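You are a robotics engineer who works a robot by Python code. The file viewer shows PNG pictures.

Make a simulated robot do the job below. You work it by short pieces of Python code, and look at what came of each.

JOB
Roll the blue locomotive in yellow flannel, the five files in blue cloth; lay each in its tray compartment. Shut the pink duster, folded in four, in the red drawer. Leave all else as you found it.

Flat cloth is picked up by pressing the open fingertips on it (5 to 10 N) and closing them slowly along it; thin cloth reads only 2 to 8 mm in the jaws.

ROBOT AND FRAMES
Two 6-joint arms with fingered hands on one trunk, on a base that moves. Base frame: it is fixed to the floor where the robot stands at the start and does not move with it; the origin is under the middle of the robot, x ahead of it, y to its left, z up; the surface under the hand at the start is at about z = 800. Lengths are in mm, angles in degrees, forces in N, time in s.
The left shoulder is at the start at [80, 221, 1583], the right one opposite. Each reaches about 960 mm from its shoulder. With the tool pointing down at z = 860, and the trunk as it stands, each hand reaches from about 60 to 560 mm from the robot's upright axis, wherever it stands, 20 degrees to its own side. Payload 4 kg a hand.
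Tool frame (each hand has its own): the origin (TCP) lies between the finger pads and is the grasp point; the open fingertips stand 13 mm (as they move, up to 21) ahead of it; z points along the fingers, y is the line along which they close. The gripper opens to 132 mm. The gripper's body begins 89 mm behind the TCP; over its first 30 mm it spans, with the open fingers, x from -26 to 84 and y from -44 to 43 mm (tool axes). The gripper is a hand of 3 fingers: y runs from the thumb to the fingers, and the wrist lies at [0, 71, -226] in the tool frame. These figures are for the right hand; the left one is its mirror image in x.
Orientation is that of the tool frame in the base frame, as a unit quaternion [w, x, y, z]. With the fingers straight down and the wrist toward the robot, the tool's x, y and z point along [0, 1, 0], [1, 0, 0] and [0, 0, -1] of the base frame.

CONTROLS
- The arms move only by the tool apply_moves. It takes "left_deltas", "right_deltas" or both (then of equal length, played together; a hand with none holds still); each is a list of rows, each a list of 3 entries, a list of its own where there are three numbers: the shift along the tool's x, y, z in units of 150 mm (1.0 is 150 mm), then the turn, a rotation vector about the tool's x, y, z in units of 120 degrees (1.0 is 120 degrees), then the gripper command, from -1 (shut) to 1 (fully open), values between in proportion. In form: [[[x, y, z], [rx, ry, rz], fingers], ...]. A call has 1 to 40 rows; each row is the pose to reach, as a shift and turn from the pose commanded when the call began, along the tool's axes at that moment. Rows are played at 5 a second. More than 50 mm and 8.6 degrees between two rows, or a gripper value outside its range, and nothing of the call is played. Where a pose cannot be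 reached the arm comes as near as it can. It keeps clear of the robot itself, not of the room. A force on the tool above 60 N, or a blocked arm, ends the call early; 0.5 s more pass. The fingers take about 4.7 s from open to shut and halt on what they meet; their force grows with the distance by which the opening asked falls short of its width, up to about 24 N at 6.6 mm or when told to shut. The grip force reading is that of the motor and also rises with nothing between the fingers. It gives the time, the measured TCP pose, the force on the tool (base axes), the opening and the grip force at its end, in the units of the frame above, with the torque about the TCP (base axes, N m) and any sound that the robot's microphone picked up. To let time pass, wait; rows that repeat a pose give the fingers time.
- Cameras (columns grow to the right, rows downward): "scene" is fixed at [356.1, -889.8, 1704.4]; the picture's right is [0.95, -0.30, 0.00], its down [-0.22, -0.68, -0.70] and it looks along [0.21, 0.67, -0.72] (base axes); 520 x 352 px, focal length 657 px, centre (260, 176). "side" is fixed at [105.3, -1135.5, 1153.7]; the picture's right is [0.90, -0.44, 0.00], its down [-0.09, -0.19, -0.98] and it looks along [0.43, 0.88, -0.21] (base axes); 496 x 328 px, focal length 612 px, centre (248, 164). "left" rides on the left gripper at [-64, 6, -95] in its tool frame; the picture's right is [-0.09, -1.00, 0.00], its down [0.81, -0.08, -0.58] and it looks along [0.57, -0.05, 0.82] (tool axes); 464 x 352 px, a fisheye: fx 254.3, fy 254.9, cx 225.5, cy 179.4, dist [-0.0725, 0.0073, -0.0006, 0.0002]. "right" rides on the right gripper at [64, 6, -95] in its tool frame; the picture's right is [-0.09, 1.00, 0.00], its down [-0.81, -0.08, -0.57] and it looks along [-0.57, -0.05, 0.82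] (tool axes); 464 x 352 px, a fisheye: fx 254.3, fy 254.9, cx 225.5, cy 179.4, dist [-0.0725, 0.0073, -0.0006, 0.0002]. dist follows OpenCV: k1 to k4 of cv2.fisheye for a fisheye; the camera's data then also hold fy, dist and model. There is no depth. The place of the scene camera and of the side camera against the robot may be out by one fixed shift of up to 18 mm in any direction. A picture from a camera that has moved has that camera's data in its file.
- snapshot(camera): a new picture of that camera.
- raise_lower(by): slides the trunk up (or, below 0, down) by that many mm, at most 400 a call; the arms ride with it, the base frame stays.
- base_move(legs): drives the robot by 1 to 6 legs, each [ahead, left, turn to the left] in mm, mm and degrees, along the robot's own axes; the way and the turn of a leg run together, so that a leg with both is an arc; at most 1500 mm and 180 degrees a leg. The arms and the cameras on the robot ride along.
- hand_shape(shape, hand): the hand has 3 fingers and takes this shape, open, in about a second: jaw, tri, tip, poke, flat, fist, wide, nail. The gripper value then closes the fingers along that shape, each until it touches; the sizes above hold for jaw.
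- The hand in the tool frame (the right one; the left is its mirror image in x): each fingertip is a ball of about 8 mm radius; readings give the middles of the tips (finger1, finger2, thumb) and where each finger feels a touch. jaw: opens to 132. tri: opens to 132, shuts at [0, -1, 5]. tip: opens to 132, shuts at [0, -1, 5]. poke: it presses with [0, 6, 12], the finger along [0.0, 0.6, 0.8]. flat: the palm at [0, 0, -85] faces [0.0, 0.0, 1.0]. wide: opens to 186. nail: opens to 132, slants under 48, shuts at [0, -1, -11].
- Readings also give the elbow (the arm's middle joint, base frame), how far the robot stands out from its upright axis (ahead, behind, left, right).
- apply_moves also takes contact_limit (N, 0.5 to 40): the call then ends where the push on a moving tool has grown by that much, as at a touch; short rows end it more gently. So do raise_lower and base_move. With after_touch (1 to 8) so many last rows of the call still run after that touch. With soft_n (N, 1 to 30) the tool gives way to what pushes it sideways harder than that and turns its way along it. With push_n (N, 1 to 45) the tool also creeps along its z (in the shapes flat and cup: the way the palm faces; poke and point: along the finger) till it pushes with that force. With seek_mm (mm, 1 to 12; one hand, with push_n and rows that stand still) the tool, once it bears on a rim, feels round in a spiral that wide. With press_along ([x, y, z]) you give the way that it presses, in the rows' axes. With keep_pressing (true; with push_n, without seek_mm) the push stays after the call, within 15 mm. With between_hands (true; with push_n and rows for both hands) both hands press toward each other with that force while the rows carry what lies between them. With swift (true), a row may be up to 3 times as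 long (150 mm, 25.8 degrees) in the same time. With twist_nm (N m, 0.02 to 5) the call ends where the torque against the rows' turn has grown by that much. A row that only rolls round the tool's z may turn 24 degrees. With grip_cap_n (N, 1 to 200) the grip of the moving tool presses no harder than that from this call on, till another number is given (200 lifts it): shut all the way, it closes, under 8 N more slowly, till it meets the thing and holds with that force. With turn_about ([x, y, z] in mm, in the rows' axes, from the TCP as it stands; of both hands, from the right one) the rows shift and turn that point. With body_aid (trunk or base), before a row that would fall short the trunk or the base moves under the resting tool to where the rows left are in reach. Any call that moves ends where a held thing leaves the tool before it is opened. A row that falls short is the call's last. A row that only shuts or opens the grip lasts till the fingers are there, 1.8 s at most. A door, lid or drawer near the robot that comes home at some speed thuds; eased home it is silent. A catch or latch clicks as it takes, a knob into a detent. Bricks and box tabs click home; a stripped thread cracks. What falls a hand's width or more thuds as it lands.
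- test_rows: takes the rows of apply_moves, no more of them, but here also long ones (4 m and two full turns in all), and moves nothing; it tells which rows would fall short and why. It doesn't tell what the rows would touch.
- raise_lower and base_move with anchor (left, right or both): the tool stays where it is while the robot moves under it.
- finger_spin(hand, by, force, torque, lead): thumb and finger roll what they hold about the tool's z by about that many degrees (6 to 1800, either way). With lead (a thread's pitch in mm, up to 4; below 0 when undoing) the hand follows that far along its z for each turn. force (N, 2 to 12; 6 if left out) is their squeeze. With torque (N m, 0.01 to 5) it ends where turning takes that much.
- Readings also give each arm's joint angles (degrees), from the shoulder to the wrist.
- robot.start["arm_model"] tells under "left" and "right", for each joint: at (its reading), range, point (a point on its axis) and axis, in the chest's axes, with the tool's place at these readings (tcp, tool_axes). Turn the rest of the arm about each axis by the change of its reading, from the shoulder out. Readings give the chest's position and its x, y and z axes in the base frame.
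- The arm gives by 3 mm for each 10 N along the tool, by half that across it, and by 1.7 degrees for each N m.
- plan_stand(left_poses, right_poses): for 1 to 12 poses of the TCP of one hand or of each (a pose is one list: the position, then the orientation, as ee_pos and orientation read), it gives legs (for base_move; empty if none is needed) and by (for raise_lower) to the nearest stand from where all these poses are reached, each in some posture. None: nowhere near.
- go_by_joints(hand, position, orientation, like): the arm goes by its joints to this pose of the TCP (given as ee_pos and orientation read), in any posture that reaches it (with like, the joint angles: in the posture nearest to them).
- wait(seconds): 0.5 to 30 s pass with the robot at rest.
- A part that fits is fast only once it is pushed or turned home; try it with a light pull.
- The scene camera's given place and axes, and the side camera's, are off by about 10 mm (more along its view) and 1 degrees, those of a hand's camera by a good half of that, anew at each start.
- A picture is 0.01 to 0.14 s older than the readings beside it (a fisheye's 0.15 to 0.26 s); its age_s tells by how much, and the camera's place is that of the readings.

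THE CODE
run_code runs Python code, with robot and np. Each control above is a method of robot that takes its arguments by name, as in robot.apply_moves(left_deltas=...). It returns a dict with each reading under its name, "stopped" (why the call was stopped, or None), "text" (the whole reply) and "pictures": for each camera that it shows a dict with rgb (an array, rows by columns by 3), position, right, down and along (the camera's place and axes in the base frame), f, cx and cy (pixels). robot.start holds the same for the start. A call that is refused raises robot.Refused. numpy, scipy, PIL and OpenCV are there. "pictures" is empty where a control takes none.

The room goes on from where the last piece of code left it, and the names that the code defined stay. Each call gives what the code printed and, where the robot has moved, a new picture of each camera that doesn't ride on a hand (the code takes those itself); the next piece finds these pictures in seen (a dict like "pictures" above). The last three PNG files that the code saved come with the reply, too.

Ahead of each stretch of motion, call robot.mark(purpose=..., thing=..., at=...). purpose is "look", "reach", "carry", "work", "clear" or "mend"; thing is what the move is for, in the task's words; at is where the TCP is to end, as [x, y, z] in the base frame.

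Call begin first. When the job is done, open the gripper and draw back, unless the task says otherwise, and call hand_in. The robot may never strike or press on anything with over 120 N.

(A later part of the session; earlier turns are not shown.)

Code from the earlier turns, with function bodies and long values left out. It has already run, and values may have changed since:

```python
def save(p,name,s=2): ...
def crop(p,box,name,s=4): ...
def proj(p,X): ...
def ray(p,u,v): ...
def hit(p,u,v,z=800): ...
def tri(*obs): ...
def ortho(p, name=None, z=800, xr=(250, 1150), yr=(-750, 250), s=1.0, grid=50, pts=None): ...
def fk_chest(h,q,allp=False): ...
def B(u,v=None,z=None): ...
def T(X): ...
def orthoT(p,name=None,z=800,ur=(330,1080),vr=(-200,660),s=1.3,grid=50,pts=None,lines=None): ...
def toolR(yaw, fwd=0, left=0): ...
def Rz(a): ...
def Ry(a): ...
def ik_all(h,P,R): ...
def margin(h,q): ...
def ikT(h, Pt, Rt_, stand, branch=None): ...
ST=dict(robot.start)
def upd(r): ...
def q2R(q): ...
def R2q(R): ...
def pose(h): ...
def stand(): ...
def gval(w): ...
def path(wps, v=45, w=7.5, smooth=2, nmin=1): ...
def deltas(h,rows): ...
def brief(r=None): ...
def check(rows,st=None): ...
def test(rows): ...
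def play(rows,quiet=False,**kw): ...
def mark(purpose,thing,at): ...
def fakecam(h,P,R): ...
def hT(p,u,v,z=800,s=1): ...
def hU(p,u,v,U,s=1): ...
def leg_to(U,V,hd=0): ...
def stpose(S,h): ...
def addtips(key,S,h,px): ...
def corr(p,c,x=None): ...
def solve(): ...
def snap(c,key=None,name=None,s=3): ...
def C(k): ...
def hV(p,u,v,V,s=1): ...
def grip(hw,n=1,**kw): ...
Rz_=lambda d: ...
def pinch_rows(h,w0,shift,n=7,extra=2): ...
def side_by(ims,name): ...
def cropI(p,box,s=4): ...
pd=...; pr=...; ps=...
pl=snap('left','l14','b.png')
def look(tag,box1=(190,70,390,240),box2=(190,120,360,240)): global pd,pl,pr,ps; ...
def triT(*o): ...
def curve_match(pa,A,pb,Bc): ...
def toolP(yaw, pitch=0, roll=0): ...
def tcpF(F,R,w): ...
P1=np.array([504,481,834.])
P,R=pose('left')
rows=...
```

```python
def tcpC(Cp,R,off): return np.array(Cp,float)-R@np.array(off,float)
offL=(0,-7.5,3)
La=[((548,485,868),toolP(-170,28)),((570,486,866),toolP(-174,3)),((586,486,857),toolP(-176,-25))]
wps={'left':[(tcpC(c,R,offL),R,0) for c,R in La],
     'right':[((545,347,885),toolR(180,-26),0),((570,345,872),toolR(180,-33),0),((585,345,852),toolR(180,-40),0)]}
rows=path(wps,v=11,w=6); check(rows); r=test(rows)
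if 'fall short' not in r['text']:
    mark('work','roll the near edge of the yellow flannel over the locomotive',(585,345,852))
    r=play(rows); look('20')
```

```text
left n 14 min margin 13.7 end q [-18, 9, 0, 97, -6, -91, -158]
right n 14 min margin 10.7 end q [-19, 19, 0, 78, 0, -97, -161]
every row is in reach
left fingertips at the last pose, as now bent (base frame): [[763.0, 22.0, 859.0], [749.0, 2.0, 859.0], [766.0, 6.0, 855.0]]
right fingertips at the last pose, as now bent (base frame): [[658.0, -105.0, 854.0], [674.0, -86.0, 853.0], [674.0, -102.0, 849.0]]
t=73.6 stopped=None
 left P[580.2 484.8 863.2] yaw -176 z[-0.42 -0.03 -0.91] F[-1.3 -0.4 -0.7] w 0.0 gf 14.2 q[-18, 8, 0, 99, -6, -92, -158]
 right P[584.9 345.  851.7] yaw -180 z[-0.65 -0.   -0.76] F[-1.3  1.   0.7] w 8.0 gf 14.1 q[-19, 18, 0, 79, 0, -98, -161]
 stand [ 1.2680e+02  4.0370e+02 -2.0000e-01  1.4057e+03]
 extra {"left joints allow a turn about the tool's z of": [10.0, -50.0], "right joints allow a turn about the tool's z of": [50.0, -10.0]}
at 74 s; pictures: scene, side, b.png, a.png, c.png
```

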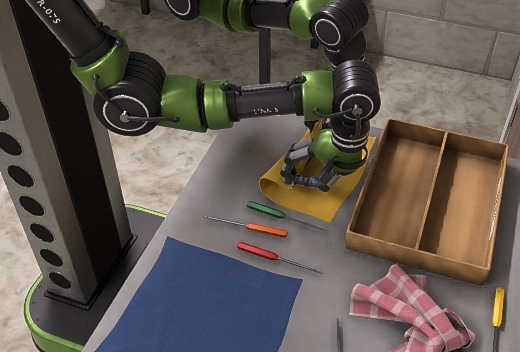

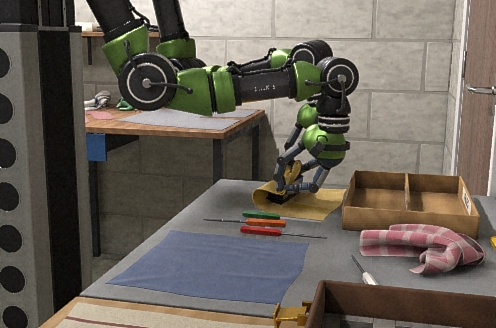

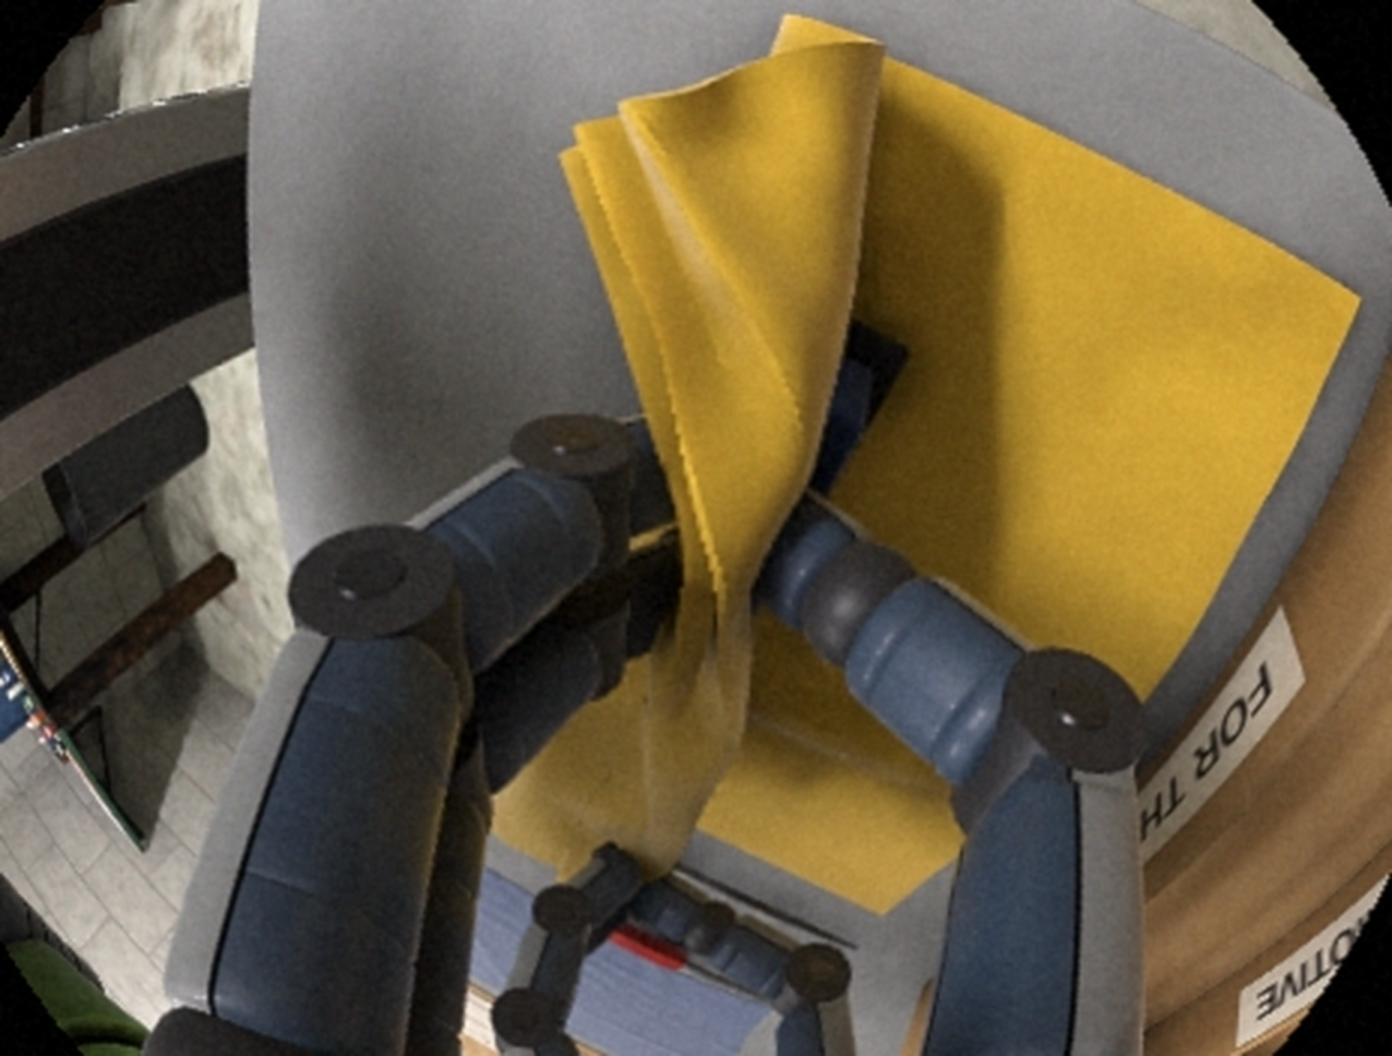

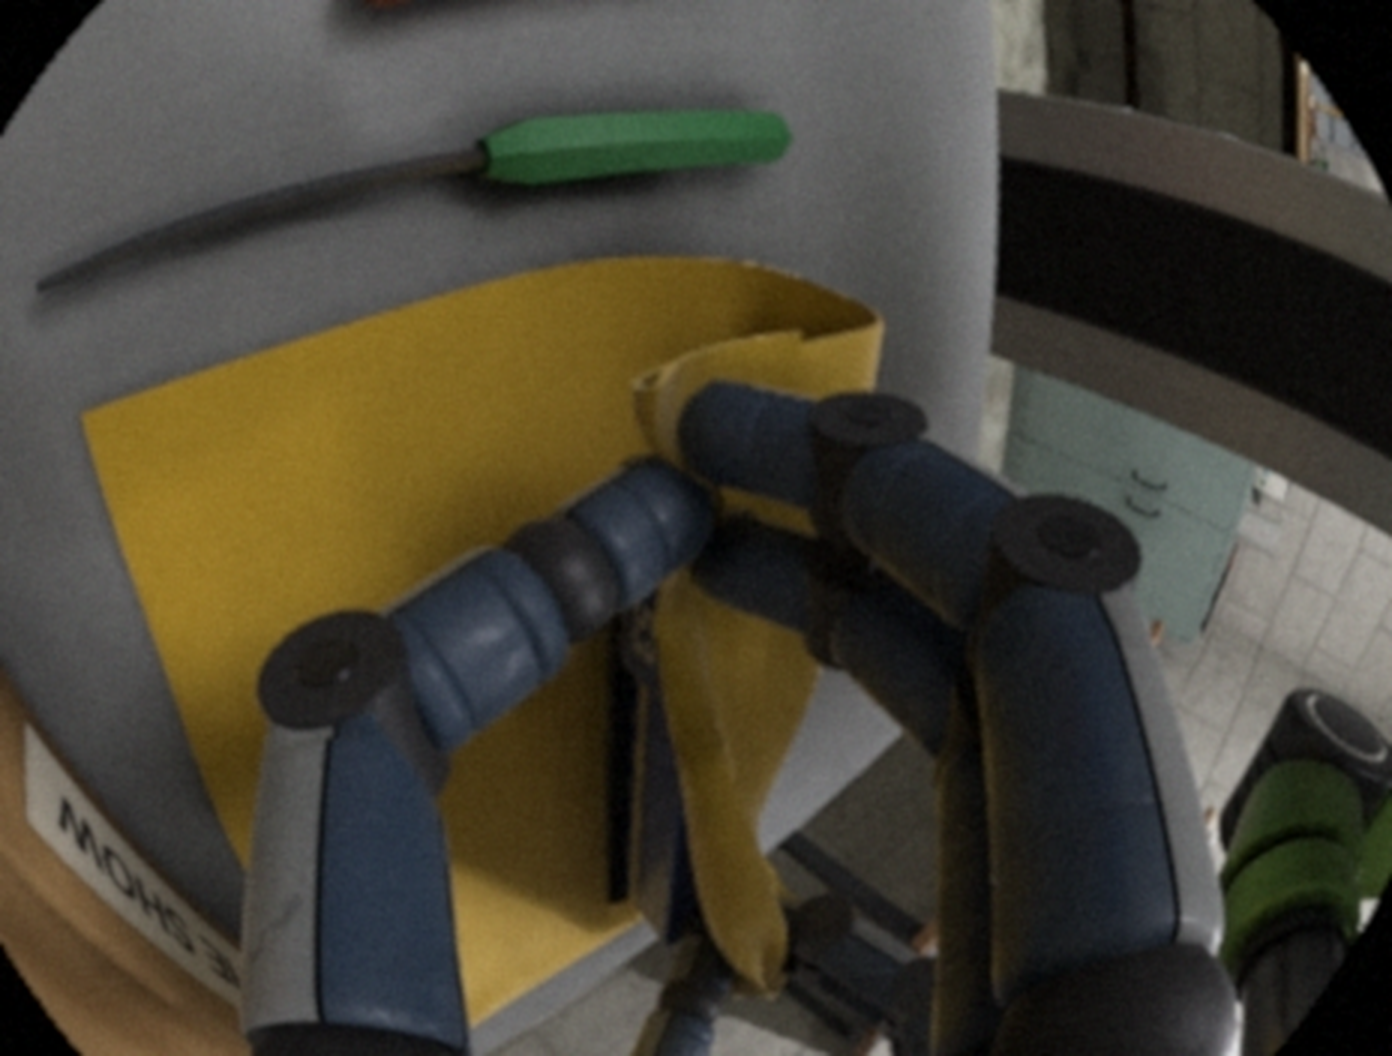

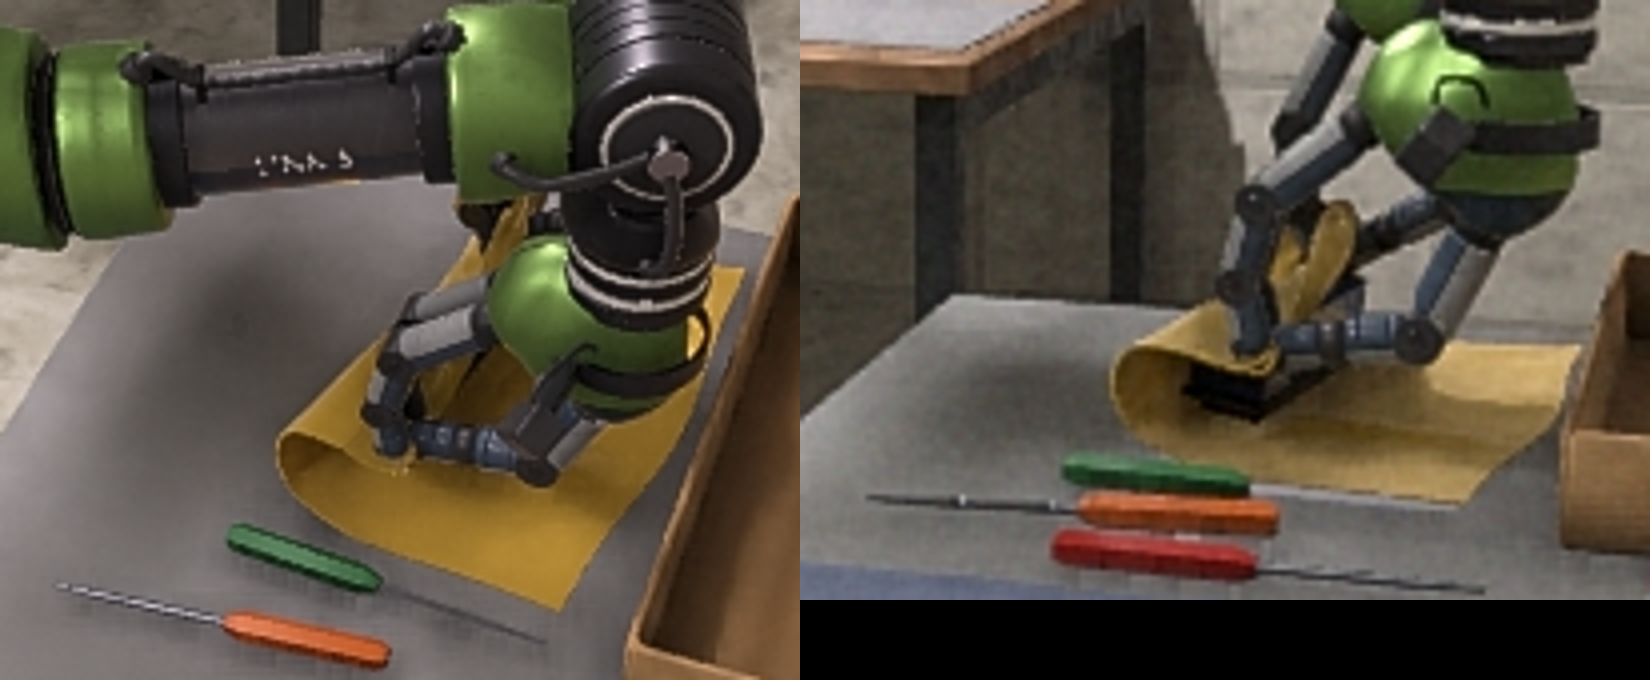

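```python
La=[((588,485,860),toolP(-176,-18),22),((600,487,857),toolP(-176,-12),22),((614,489,849),toolP(-176,-10),22),((624,491,846),toolP(-176,-10),22)]
wps={'left':[(tcpF(c,R,w_),R,w_) for c,R,w_ in La],
     'right':[((586,345,849),None,0),((588,345,846),None,0),((590,345,843),None,0),((591,345,840),None,0)]}
rows=path(wps,v=[5,7,8,8],w=6,smooth=1); check(rows); r=test(rows)
if 'fall short' not in r['text']:
    r=play(rows); look('21')
```

```text
left n 12 min margin 13.9 end q [-18, 8, 0, 95, -11, -75, -158]
right n 12 min margin 10.3 end q [-19, 20, 0, 75, 0, -95, -162]
every row is in reach
left fingertips at the last pose, as now bent (base frame): [[818.0, -13.0, 843.0], [805.0, -33.0, 843.0], [821.0, -30.0, 842.0]]
right fingertips at the last pose, as now bent (base frame): [[663.0, -108.0, 842.0], [678.0, -90.0, 842.0], [679.0, -106.0, 837.0]]
t=76.5 stopped=None
 left P[643.9 493.  847.4] yaw -176 z[-0.18 -0.01 -0.98] F[-0.5  0.1 -0.2] w 22.4 gf 0.2 q[-18, 8, 0, 96, -11, -76, -158]
 right P[591.  344.9 839.9] yaw -180 z[-0.64 -0.   -0.77] F[-1.2  0.6  0.7] w 8.0 gf 13.0 q[-19, 19, 0, 76, 0, -95, -161]
 stand [ 1.2680e+02  4.0380e+02 -2.0000e-01  1.4057e+03]
 extra {"left joints allow a turn about the tool's z of": [10.0, -70.0], "right joints allow a turn about the tool's z of": [60.0, -10.0]}
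at 76 s; pictures: scene, side, b.png, a.png, c.png
```

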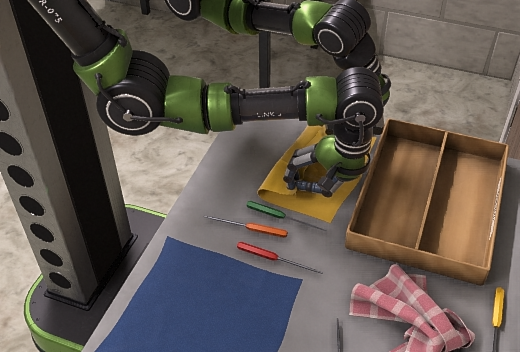

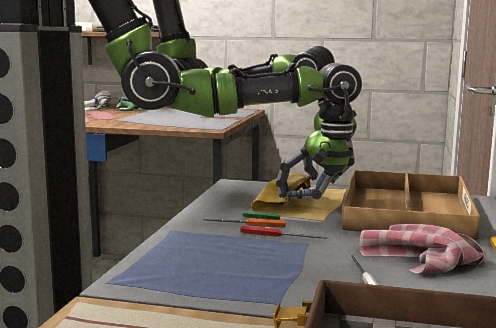

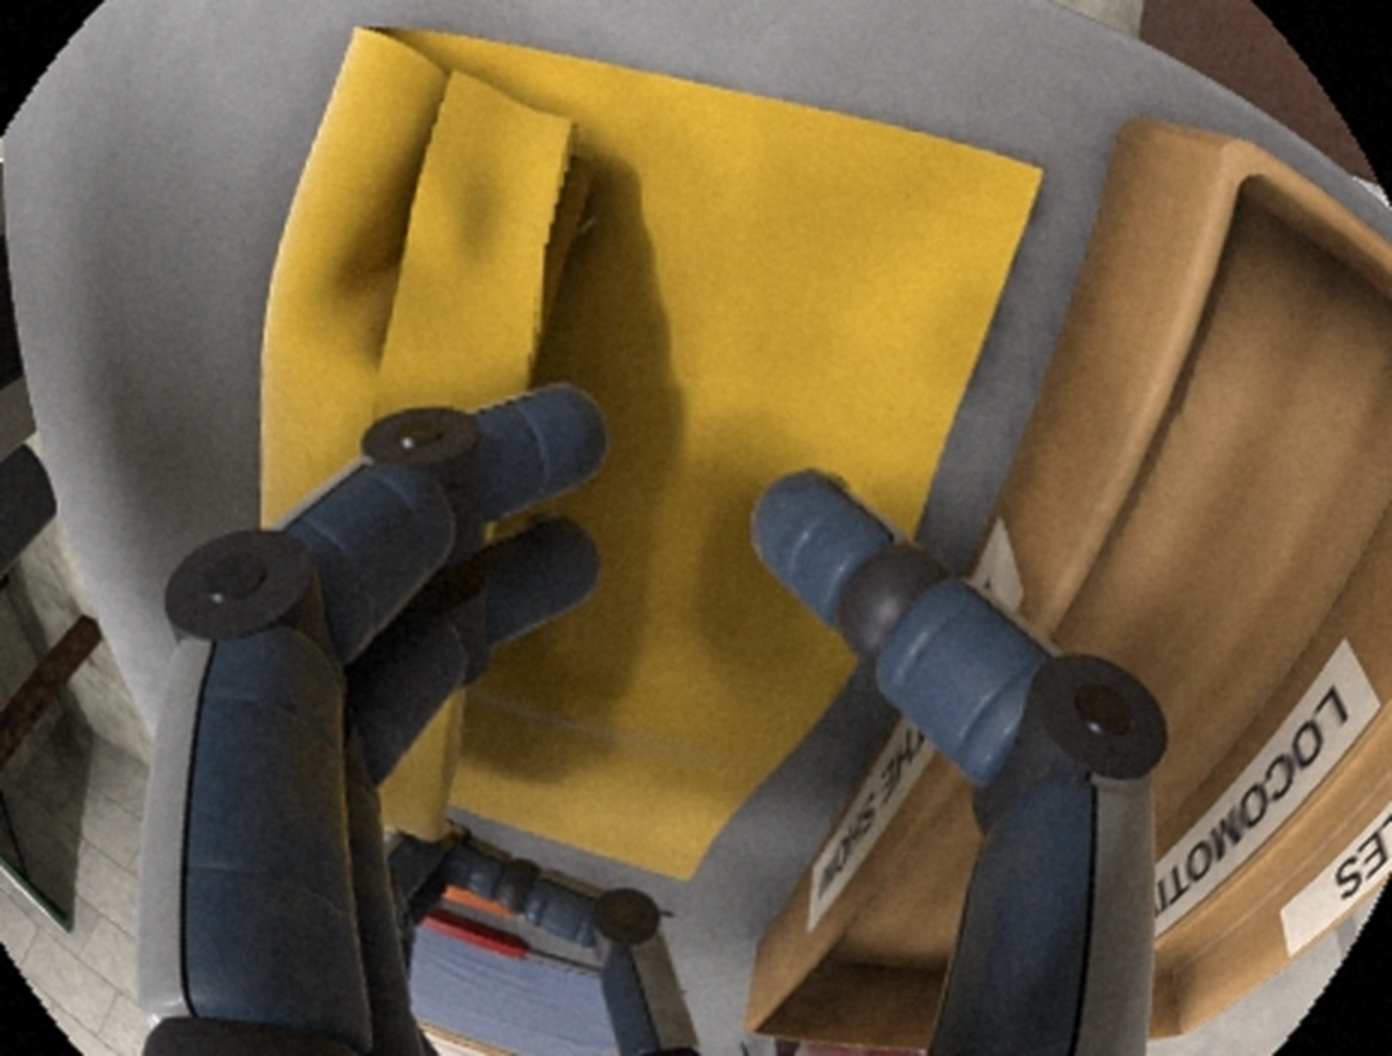

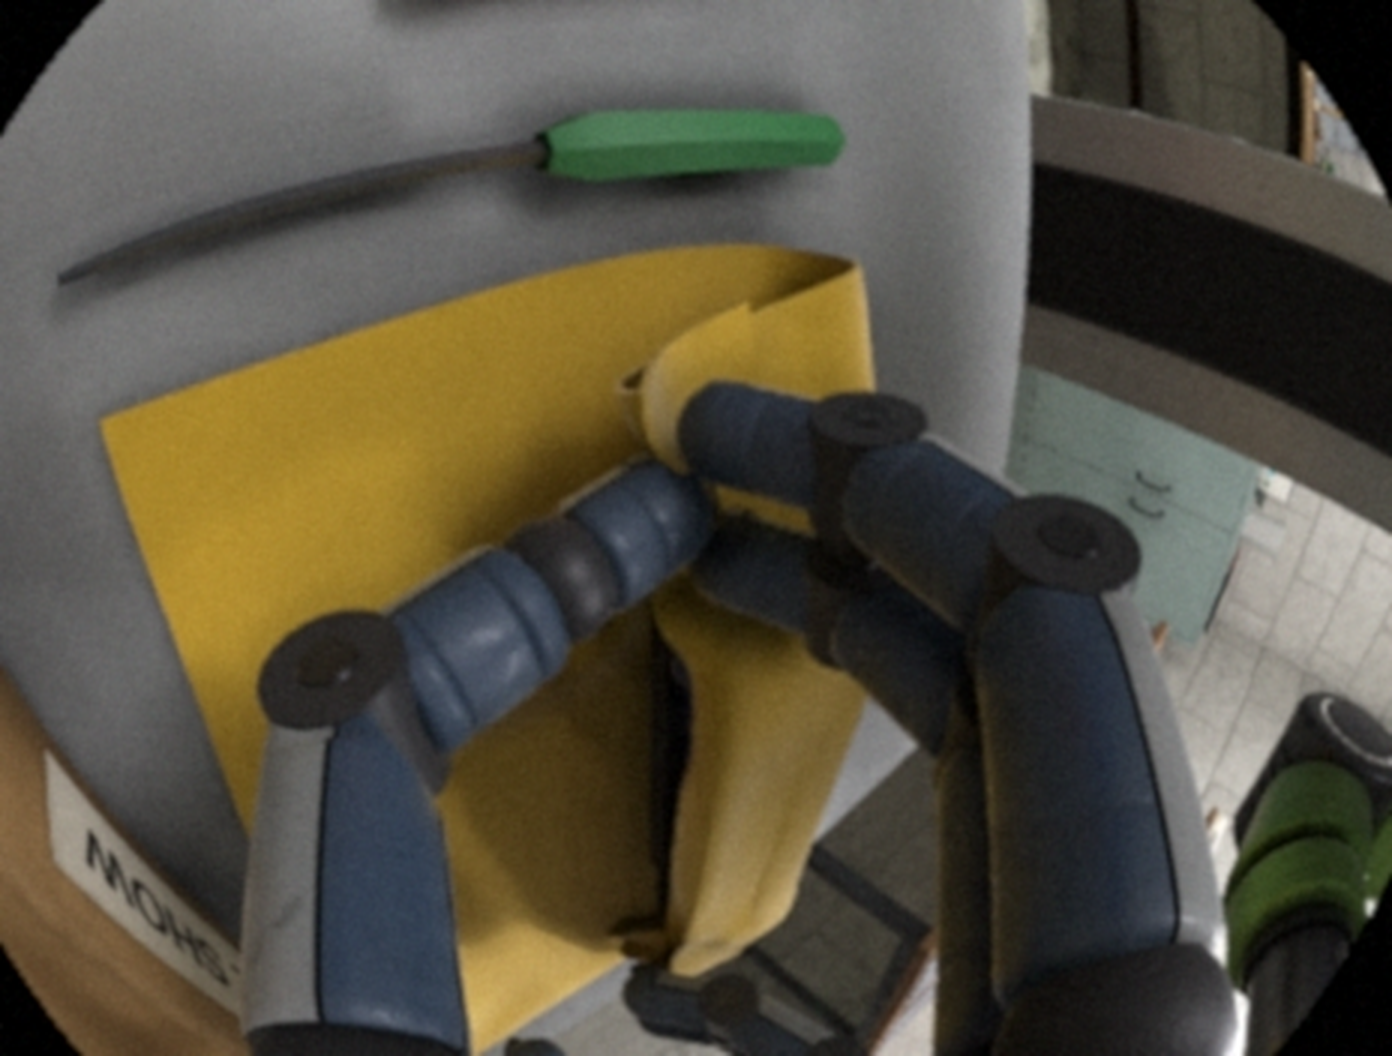

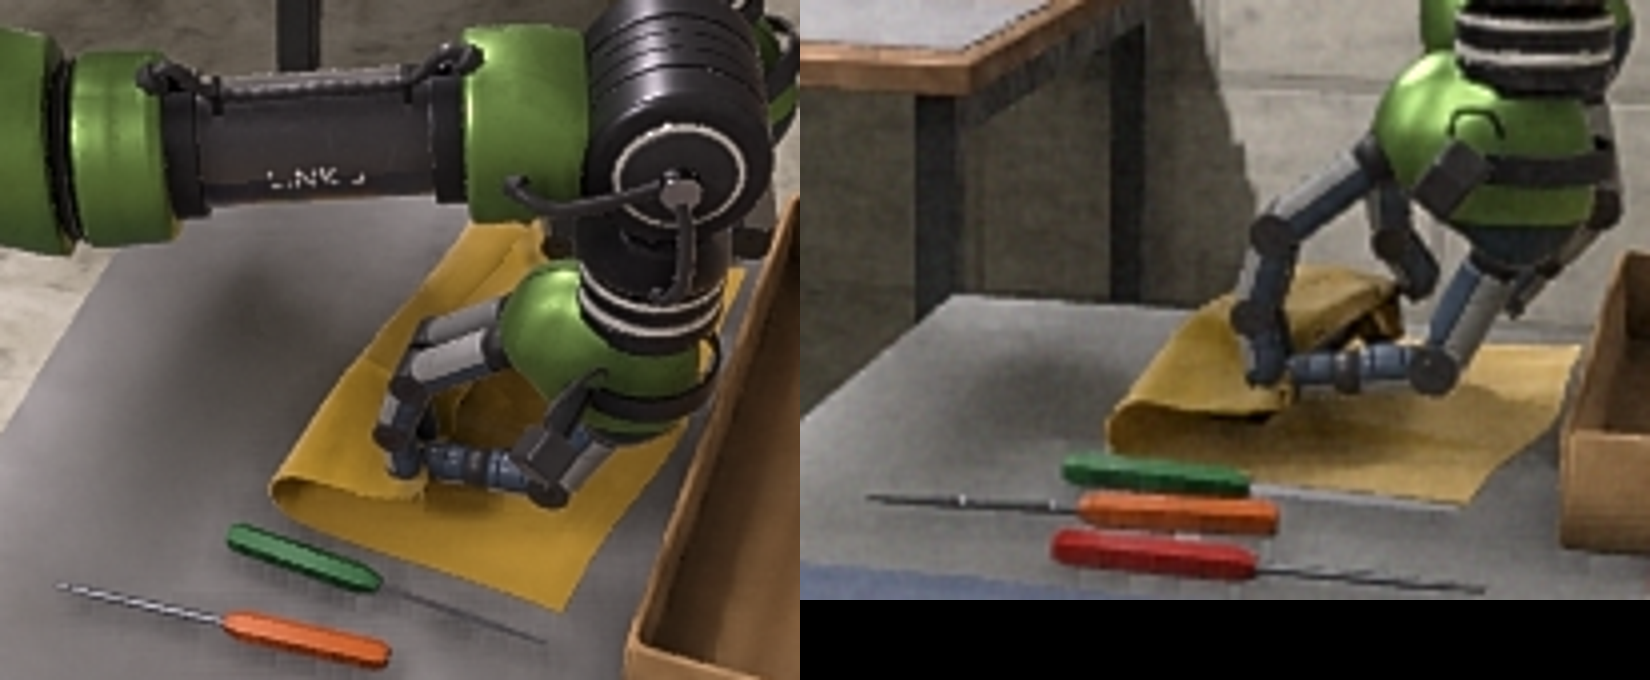

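```python
mark('clear','yellow flannel',(520,420,900))
P,R=pose('right'); PL,RL=pose('left')
wps={'right':[(P+[3,0,7],toolR(180,-35),22),(P+[6,-2,45],toolR(178,-22),22),((520,400,905),toolP(174,10),22)],
     'left':[(PL+[0,1,12],RL,22),((630,530,900),toolP(-172,-3),22),((580,610,915),toolP(-170,0),22)]}
rows=path(wps,v=[3,18,30],w=7,smooth=1.5); check(rows); r=test(rows)
if 'fall short' not in r['text']:
    r=play(rows); look('22')
```

```text
right n 14 min margin 10.4 end q [-47, -9, 0, 120, -39, -78, -130]
left n 14 min margin 6.1 end q [-5, -8, 0, 123, -10, -76, -166]
every row is in reach
left fingertips at the last pose, as now bent (base frame): [[824.0, 129.0, 908.0], [812.0, 108.0, 909.0], [852.0, 100.0, 911.0]]
right fingertips at the last pose, as now bent (base frame): [[643.0, -20.0, 901.0], [660.0, -4.0, 901.0], [659.0, -20.0, 906.0]]
t=80.4 stopped=None
 left P[579.6 609.8 914.1] yaw -170 z[-0. -0. -1.] F[-0.2 -0.3  0.1] w 22.4 gf 0.0 q[-5, -9, 0, 124, -10, -76, -166]
 right P[519.  400.1 905. ] yaw 174 z[ 0.17 -0.02 -0.99] F[ 1.  -0.2  0.1] w 21.8 gf 0.0 q[-48, -9, 0, 120, -39, -79, -130]
 stand [ 1.2510e+02  4.0410e+02 -2.0000e-01  1.4057e+03]
 extra {"left joints allow a turn about the tool's z of": [0.0, -70.0], "right joints allow a turn about the tool's z of": [50.0, -30.0]}
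at 80 s; pictures: scene, side, b.png, a.png, c.png
```

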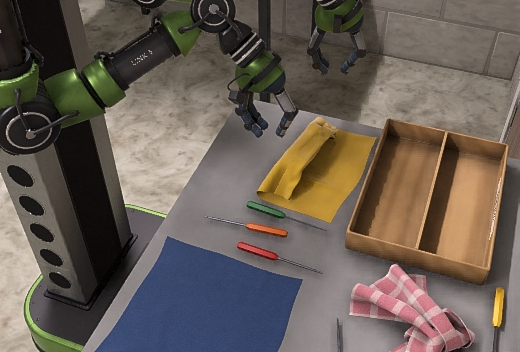

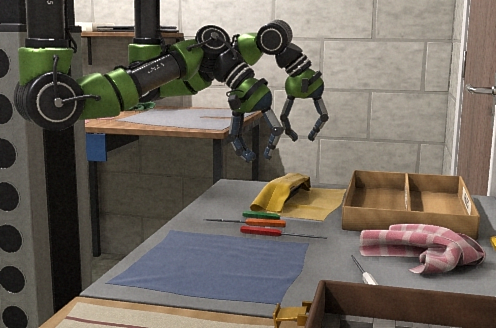

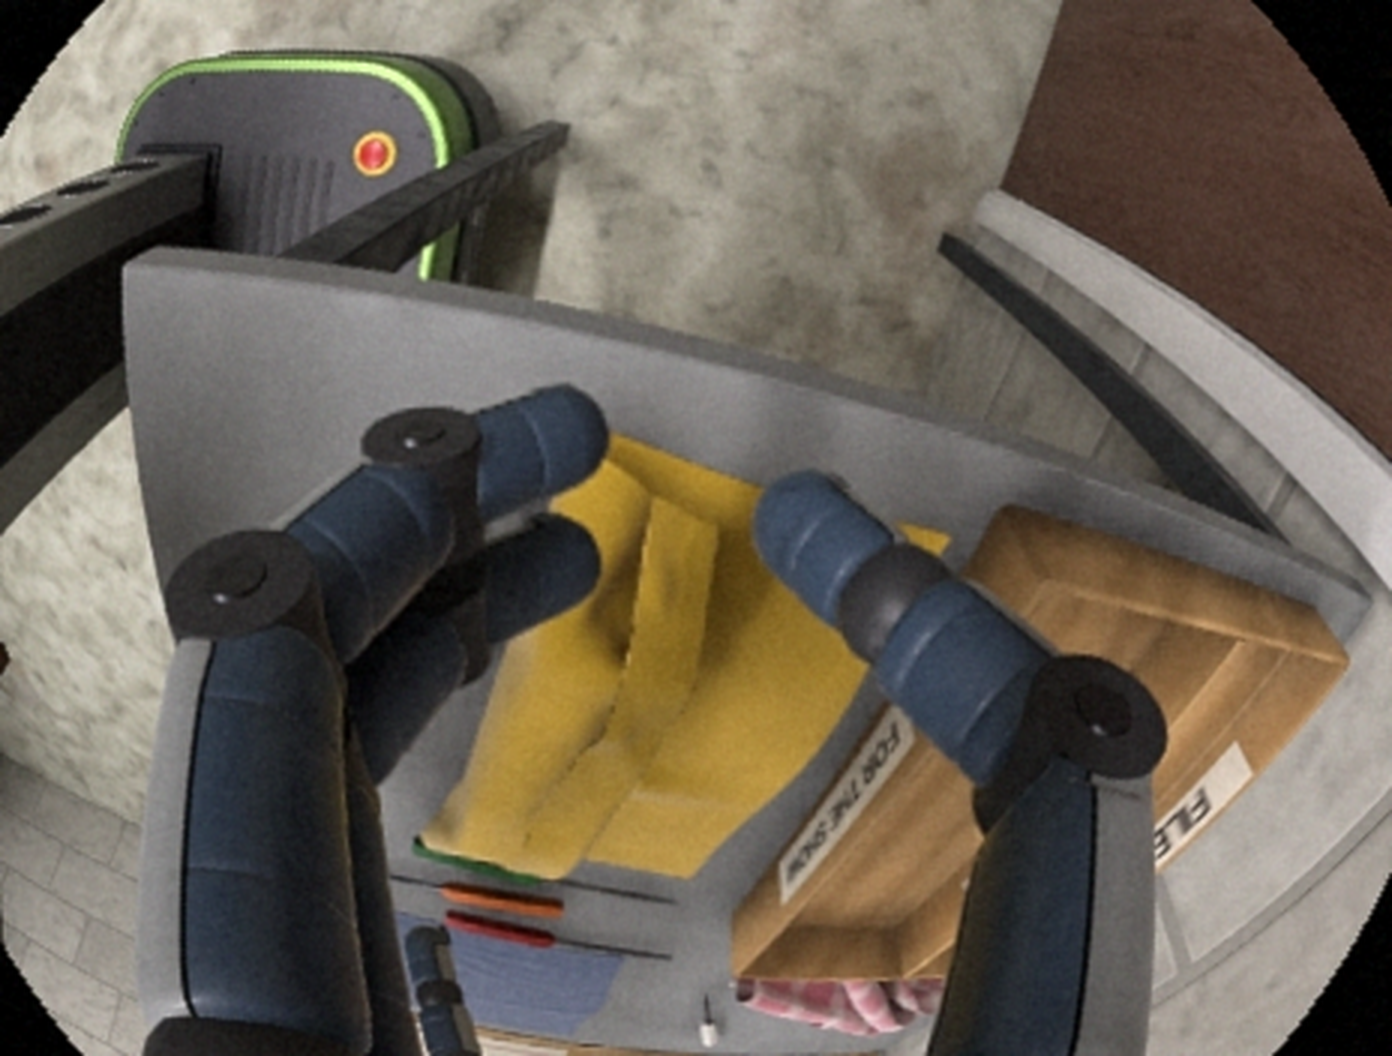

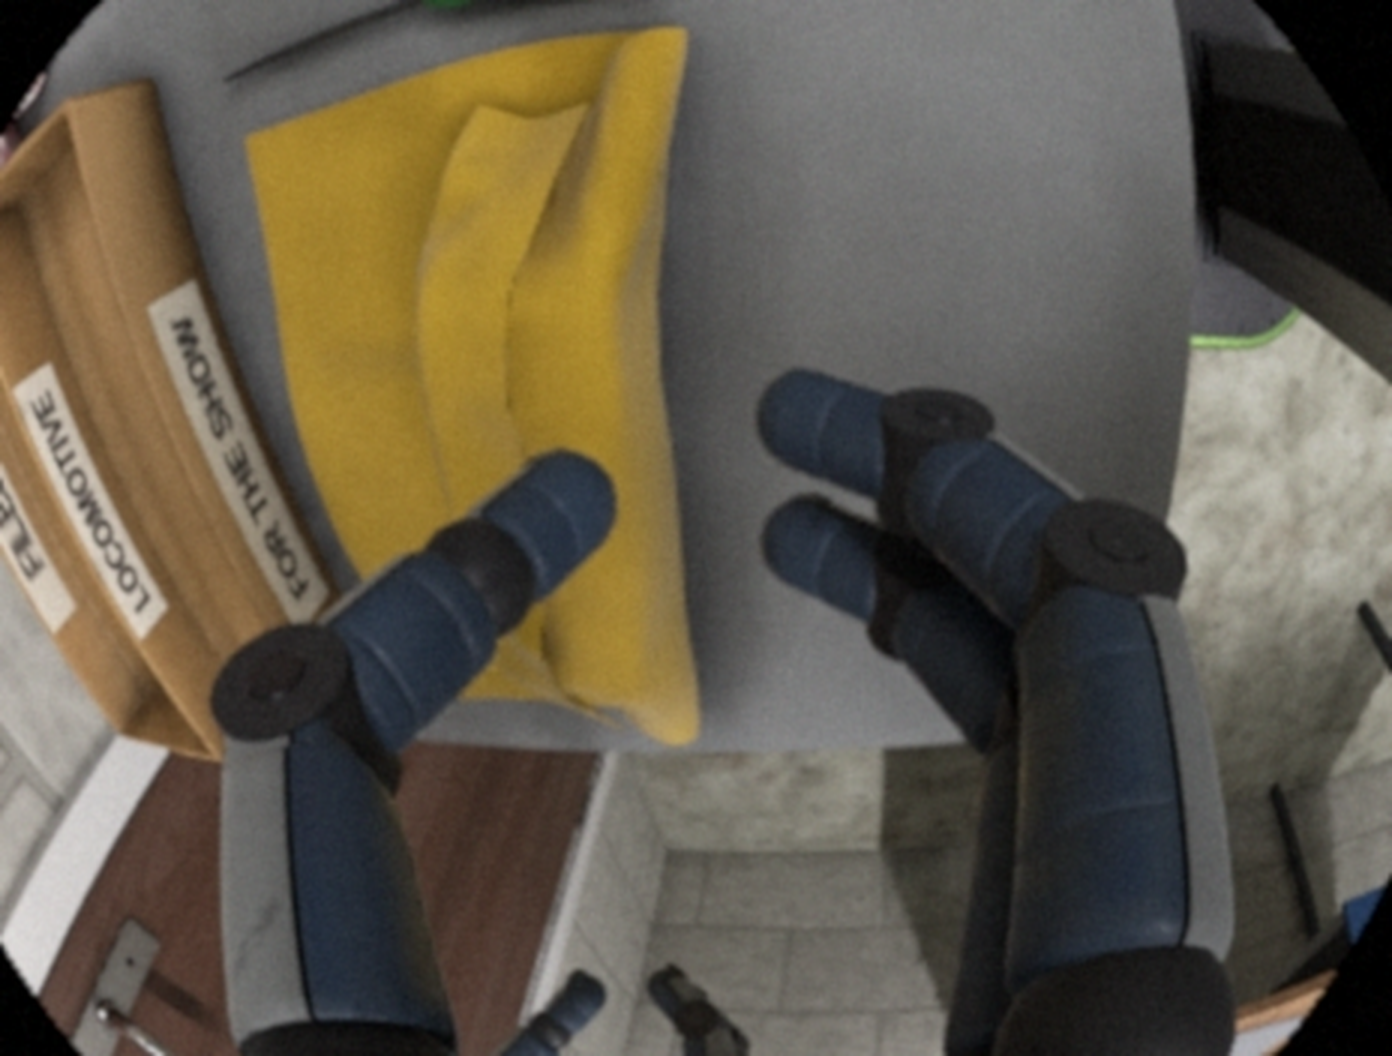

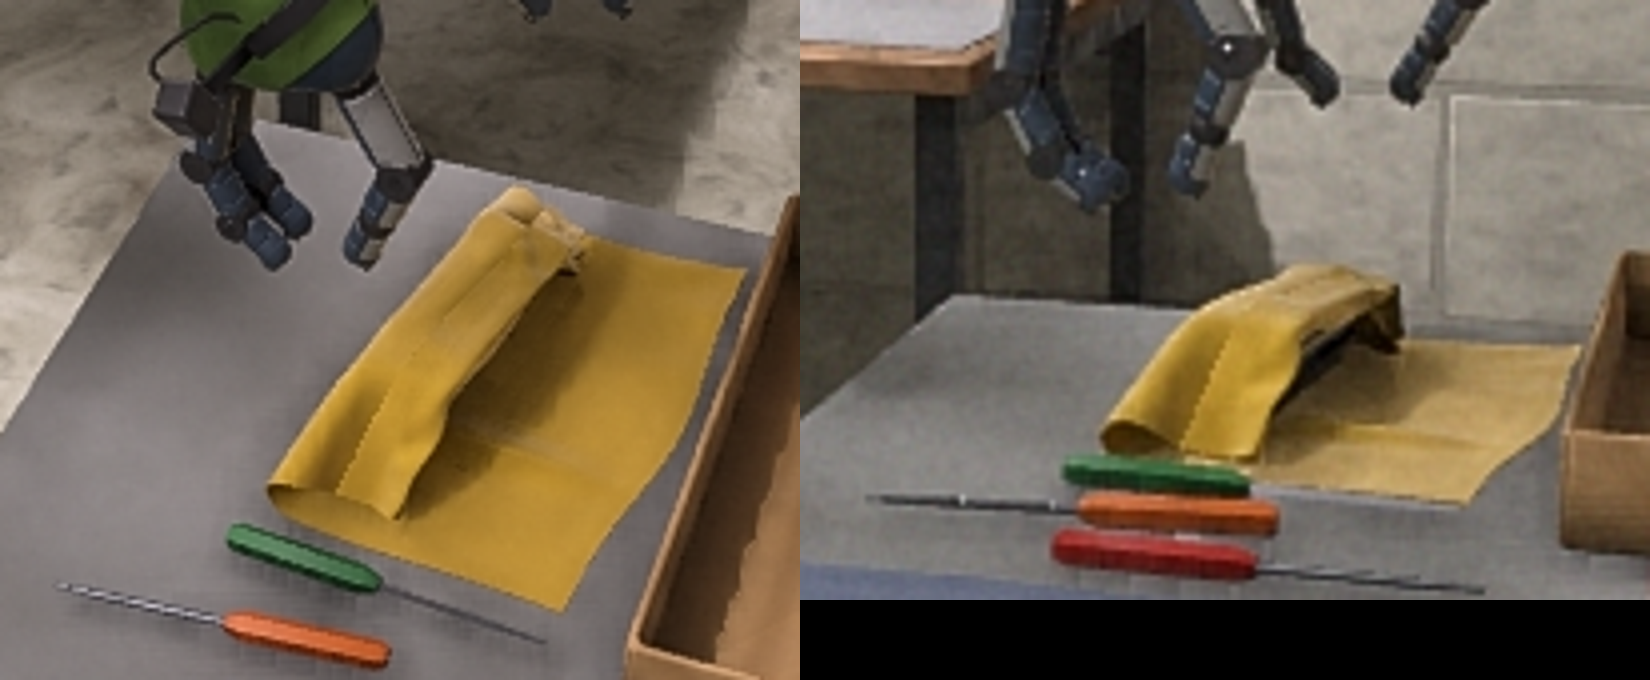

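```python
side_by([orthoT(p_,z=845,ur=(480,720),vr=(290,590),s=2.3,grid=20) for p_ in (ps,pl)],'a.png')
side_by([cropI(pr,(120,0,250,260),4),cropI(pl,(130,130,290,300),6)],'b.png')
side_by([cropI(ps,(245,105,345,215),8),cropI(pd,(240,160,330,220),9)],'c.png')
print('hem corner R',triT((pr,588/3,104/3),(ps,190+335/4,70+495/4),(pd,190+(1180-800)/5,120+450/5)))
print('fold R',triT((pr,477/3,106/3),(ps,190+398/4,70+518/4),(pd,190+(1255-800)/5,120+458/5)))
print('bulge R',triT((pr,685/3,30/3),(ps,190+267/4,70+487/4),(pd,190+(1100-800)/5,120+437/5)))
print('hem corner L',triT((pl,653/3,496/3),(C('l21'),455/3,70/3)))
print('fold L',triT((pl,717/3,527/3),(C('l21'),572/3,122/3)))
```

```text
hem corner R (array([549.5, 336.8, 806.1]), array([0.7, 0.5, 0.8]))
fold R (array([580.9, 329.8, 807.3]), array([2.5, 2.2, 0.9]))
bulge R (array([520.1, 323.2, 813.6]), array([1.6, 1.4, 0.9]))
hem corner L (array([588.5, 554.2, 815.9]), array([1.2, 1.2]))
fold L (array([610.8, 545.6, 811.9]), array([0.8, 0.8]))
at 80 s; pictures: a.png, b.png, c.png
```

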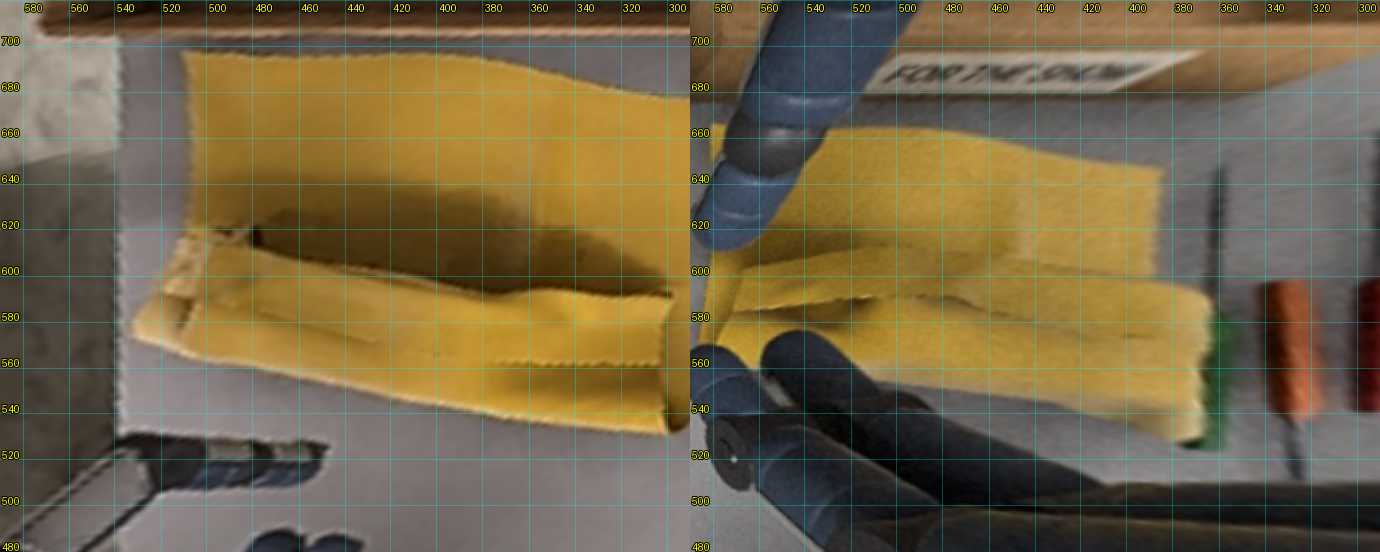

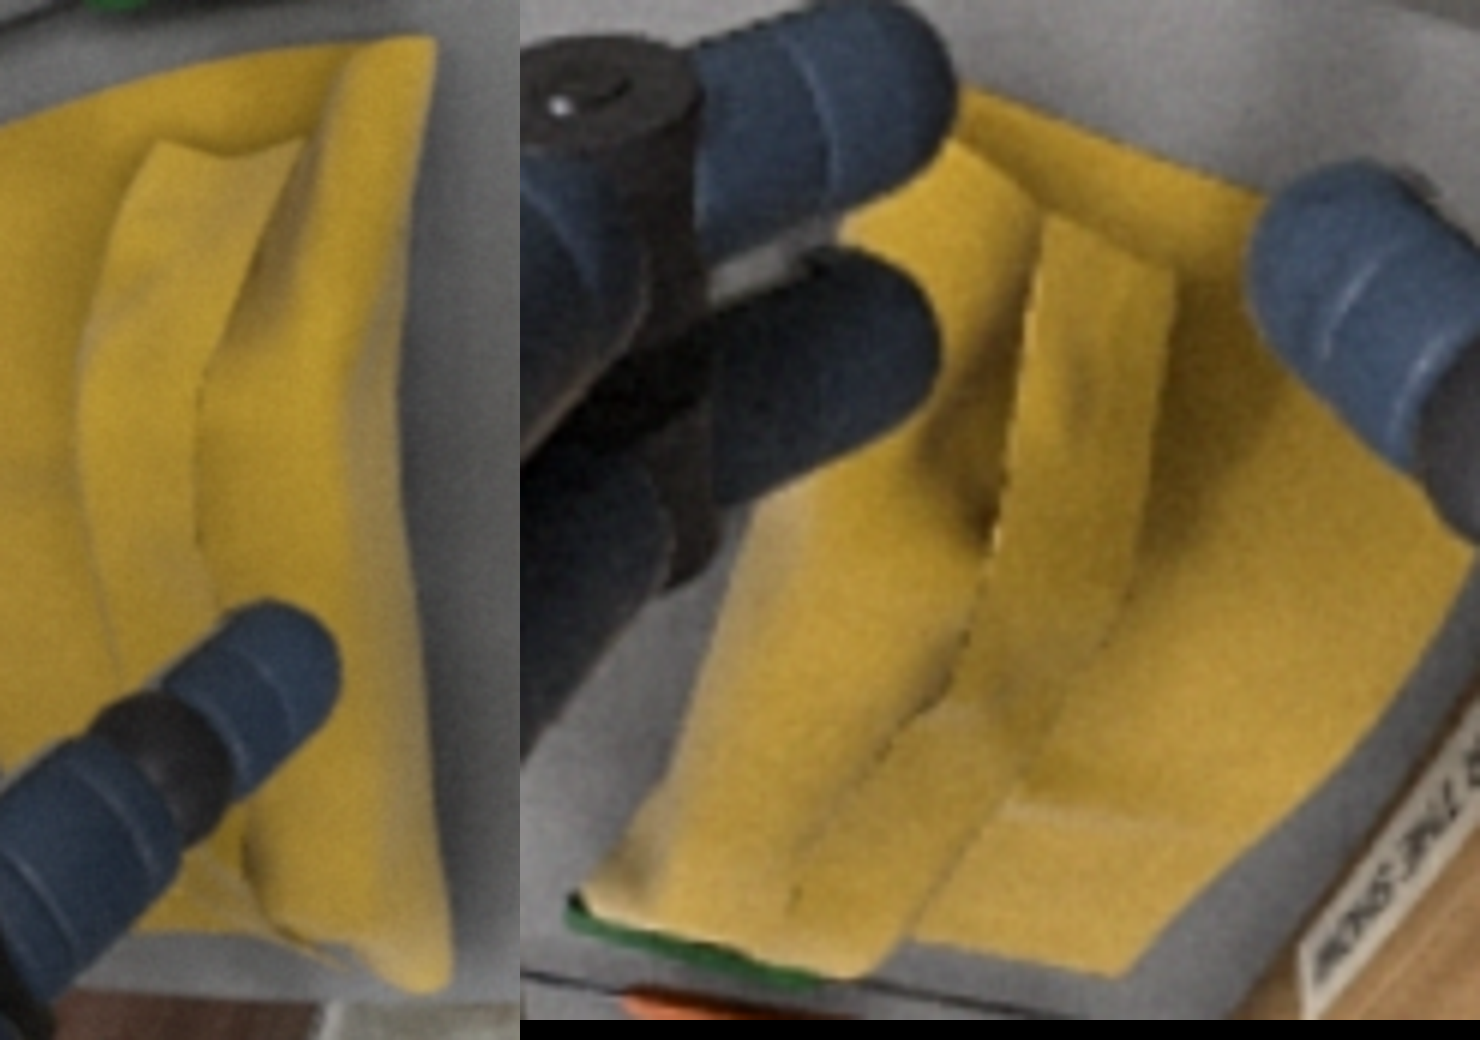

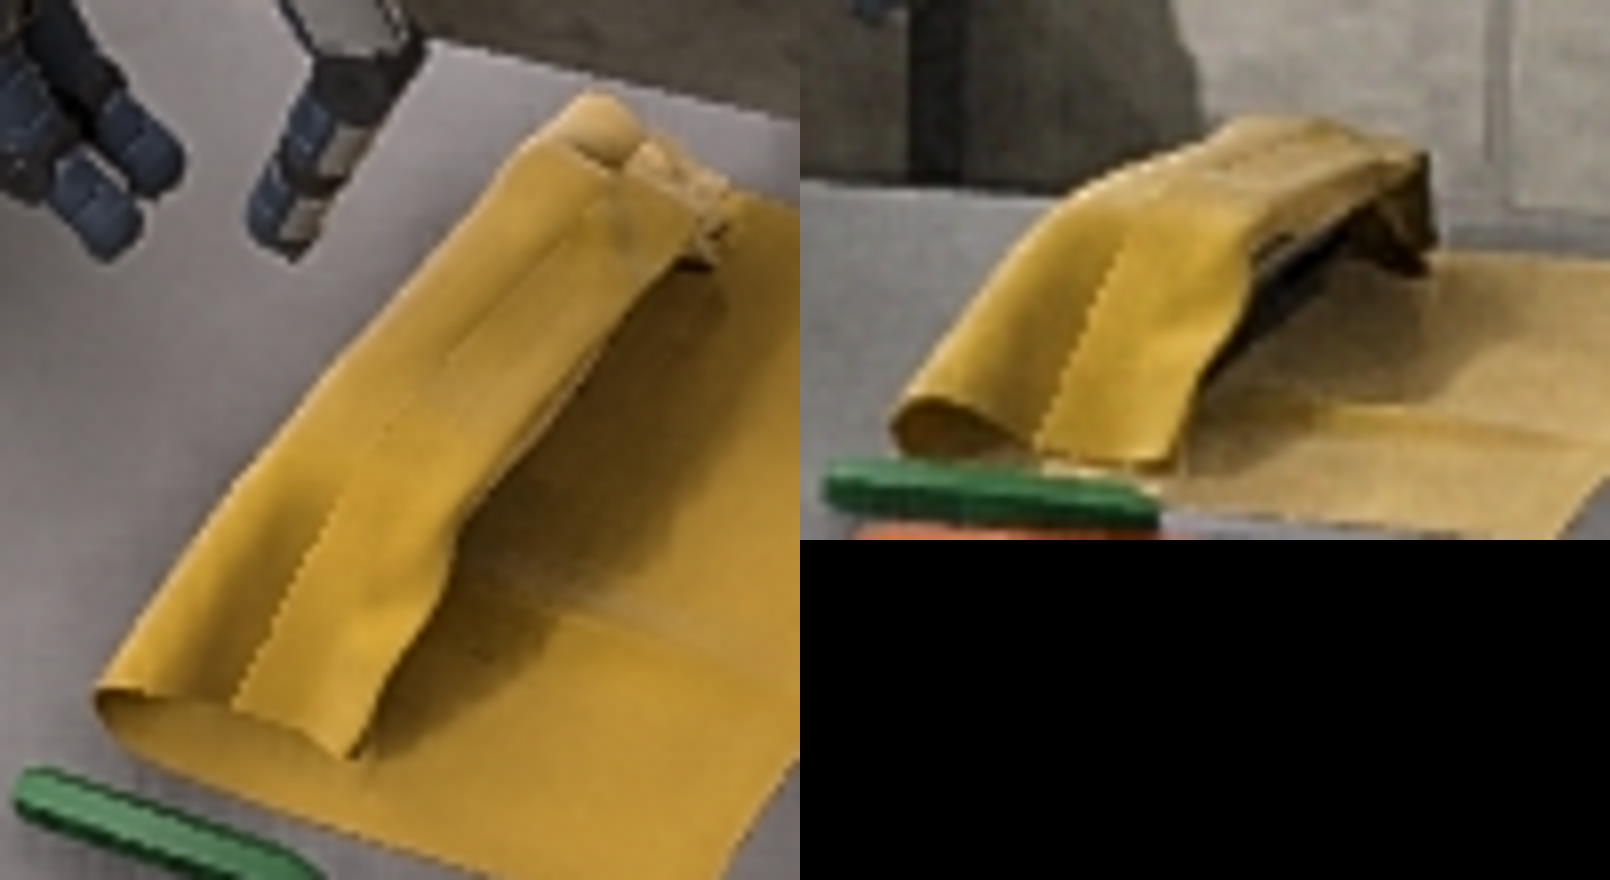

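```python
p21=C('r21')
print('board',[hT(p21,u,v,815,3) for u,v in [(650,640),(652,760),(658,880)]])
p20=C('r20'); print('board20',[hT(p20,u,v,813,3) for u,v in [(612,640),(610,760),(612,900)]], hT(C('l20'),908,348,813,3))
# fold line and hem edge: right camera against scene camera
S=lambda L:np.array(L)/8+[245,105]
print('fold'); curve_match(pr,np.array([(440,190),(420,270),(418,340),(428,420),(445,490)])/3,ps,S([(365,745),(385,680),(440,600),(458,525),(520,440),(590,355),(650,280),(700,230)]))
print('edge'); curve_match(pr,np.array([(560,165),(530,235),(512,285),(507,350),(508,410),(525,460)])/3,ps,S([(235,705),(275,620),(325,520),(385,425),(450,355),(520,285),(590,215)]))
print('fold l/r'); curve_match(pl,np.array([(712,600),(695,680),(660,750),(620,810)])/3,ps,S([(385,680),(440,600),(458,525),(520,440),(590,355),(650,280),(700,230),(730,190)]))
print('edge l/r'); curve_match(pl,np.array([(640,570),(628,660),(615,700),(600,742),(565,775)])/3,ps,S([(325,520),(385,425),(450,355),(520,285),(590,215),(630,160)]))
```

```text
board [array([586.1, 391.6, 815. ]), array([591.1, 429.1, 815. ]), array([597.1, 484.8, 815. ])]
board20 [array([581.6, 400. , 813. ]), array([589.6, 438.5, 813. ]), array([602.2, 505.1, 813. ])] [602.7 506.7 813. ]
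fold
[146.7  63.3] [586.4 348.3 825.8] [0. 0.]
[140.  90.] [591.4 366.2 838.6] [0.1 0.1]
[139.3 113.3] [592.7 381.8 846.8] [0.1 0.1]
[142.7 140. ] [596.7 402.8 848.5] [0.1 0.1]
[148.3 163.3] [600.5 424.4 847.4] [0. 0.]
edge
[186.7  55. ] [554.5 350.6 822.7] [0.1 0.1]
[176.7  78.3] [559.9 364.3 839.3] [0.1 0.1]
[170.7  95. ] [563.5 373.4 847.7] [0.2 0.2]
[169.  116.7] [566.7 387.  853. ] [0.1 0.1]
[169.3 136.7] [570.2 401.2 854.9] [0.1 0.1]
[175.  153.3] [572.  416.4 851.4] [0.1 0.1]
fold l/r
[237.3 200. ] [613.  528.3 827.4] [0.1 0.1]
[231.7 226.7] [614.4 504.6 839.4] [0.1 0.1]
[220. 250.] [610.6 474.9 846.3] [0.1 0.1]
[206.7 270. ] [604.4 438.5 849.4] [0.1 0.1]
edge l/r
[213.3 190. ] [587.5 532.5 826.2] [1.6 1.6]
[209.3 220. ] [591.1 512.1 844. ] [0.1 0.1]
[205.  233.3] [590.6 497.3 847.8] [0. 0.]
[200.  247.3] [589.4 479.3 851.3] [0.1 0.1]
[188.3 258.3] [581.4 454.7 849.6] [0. 0.]
at 80 s; pictures: none, as the robot has not moved
```

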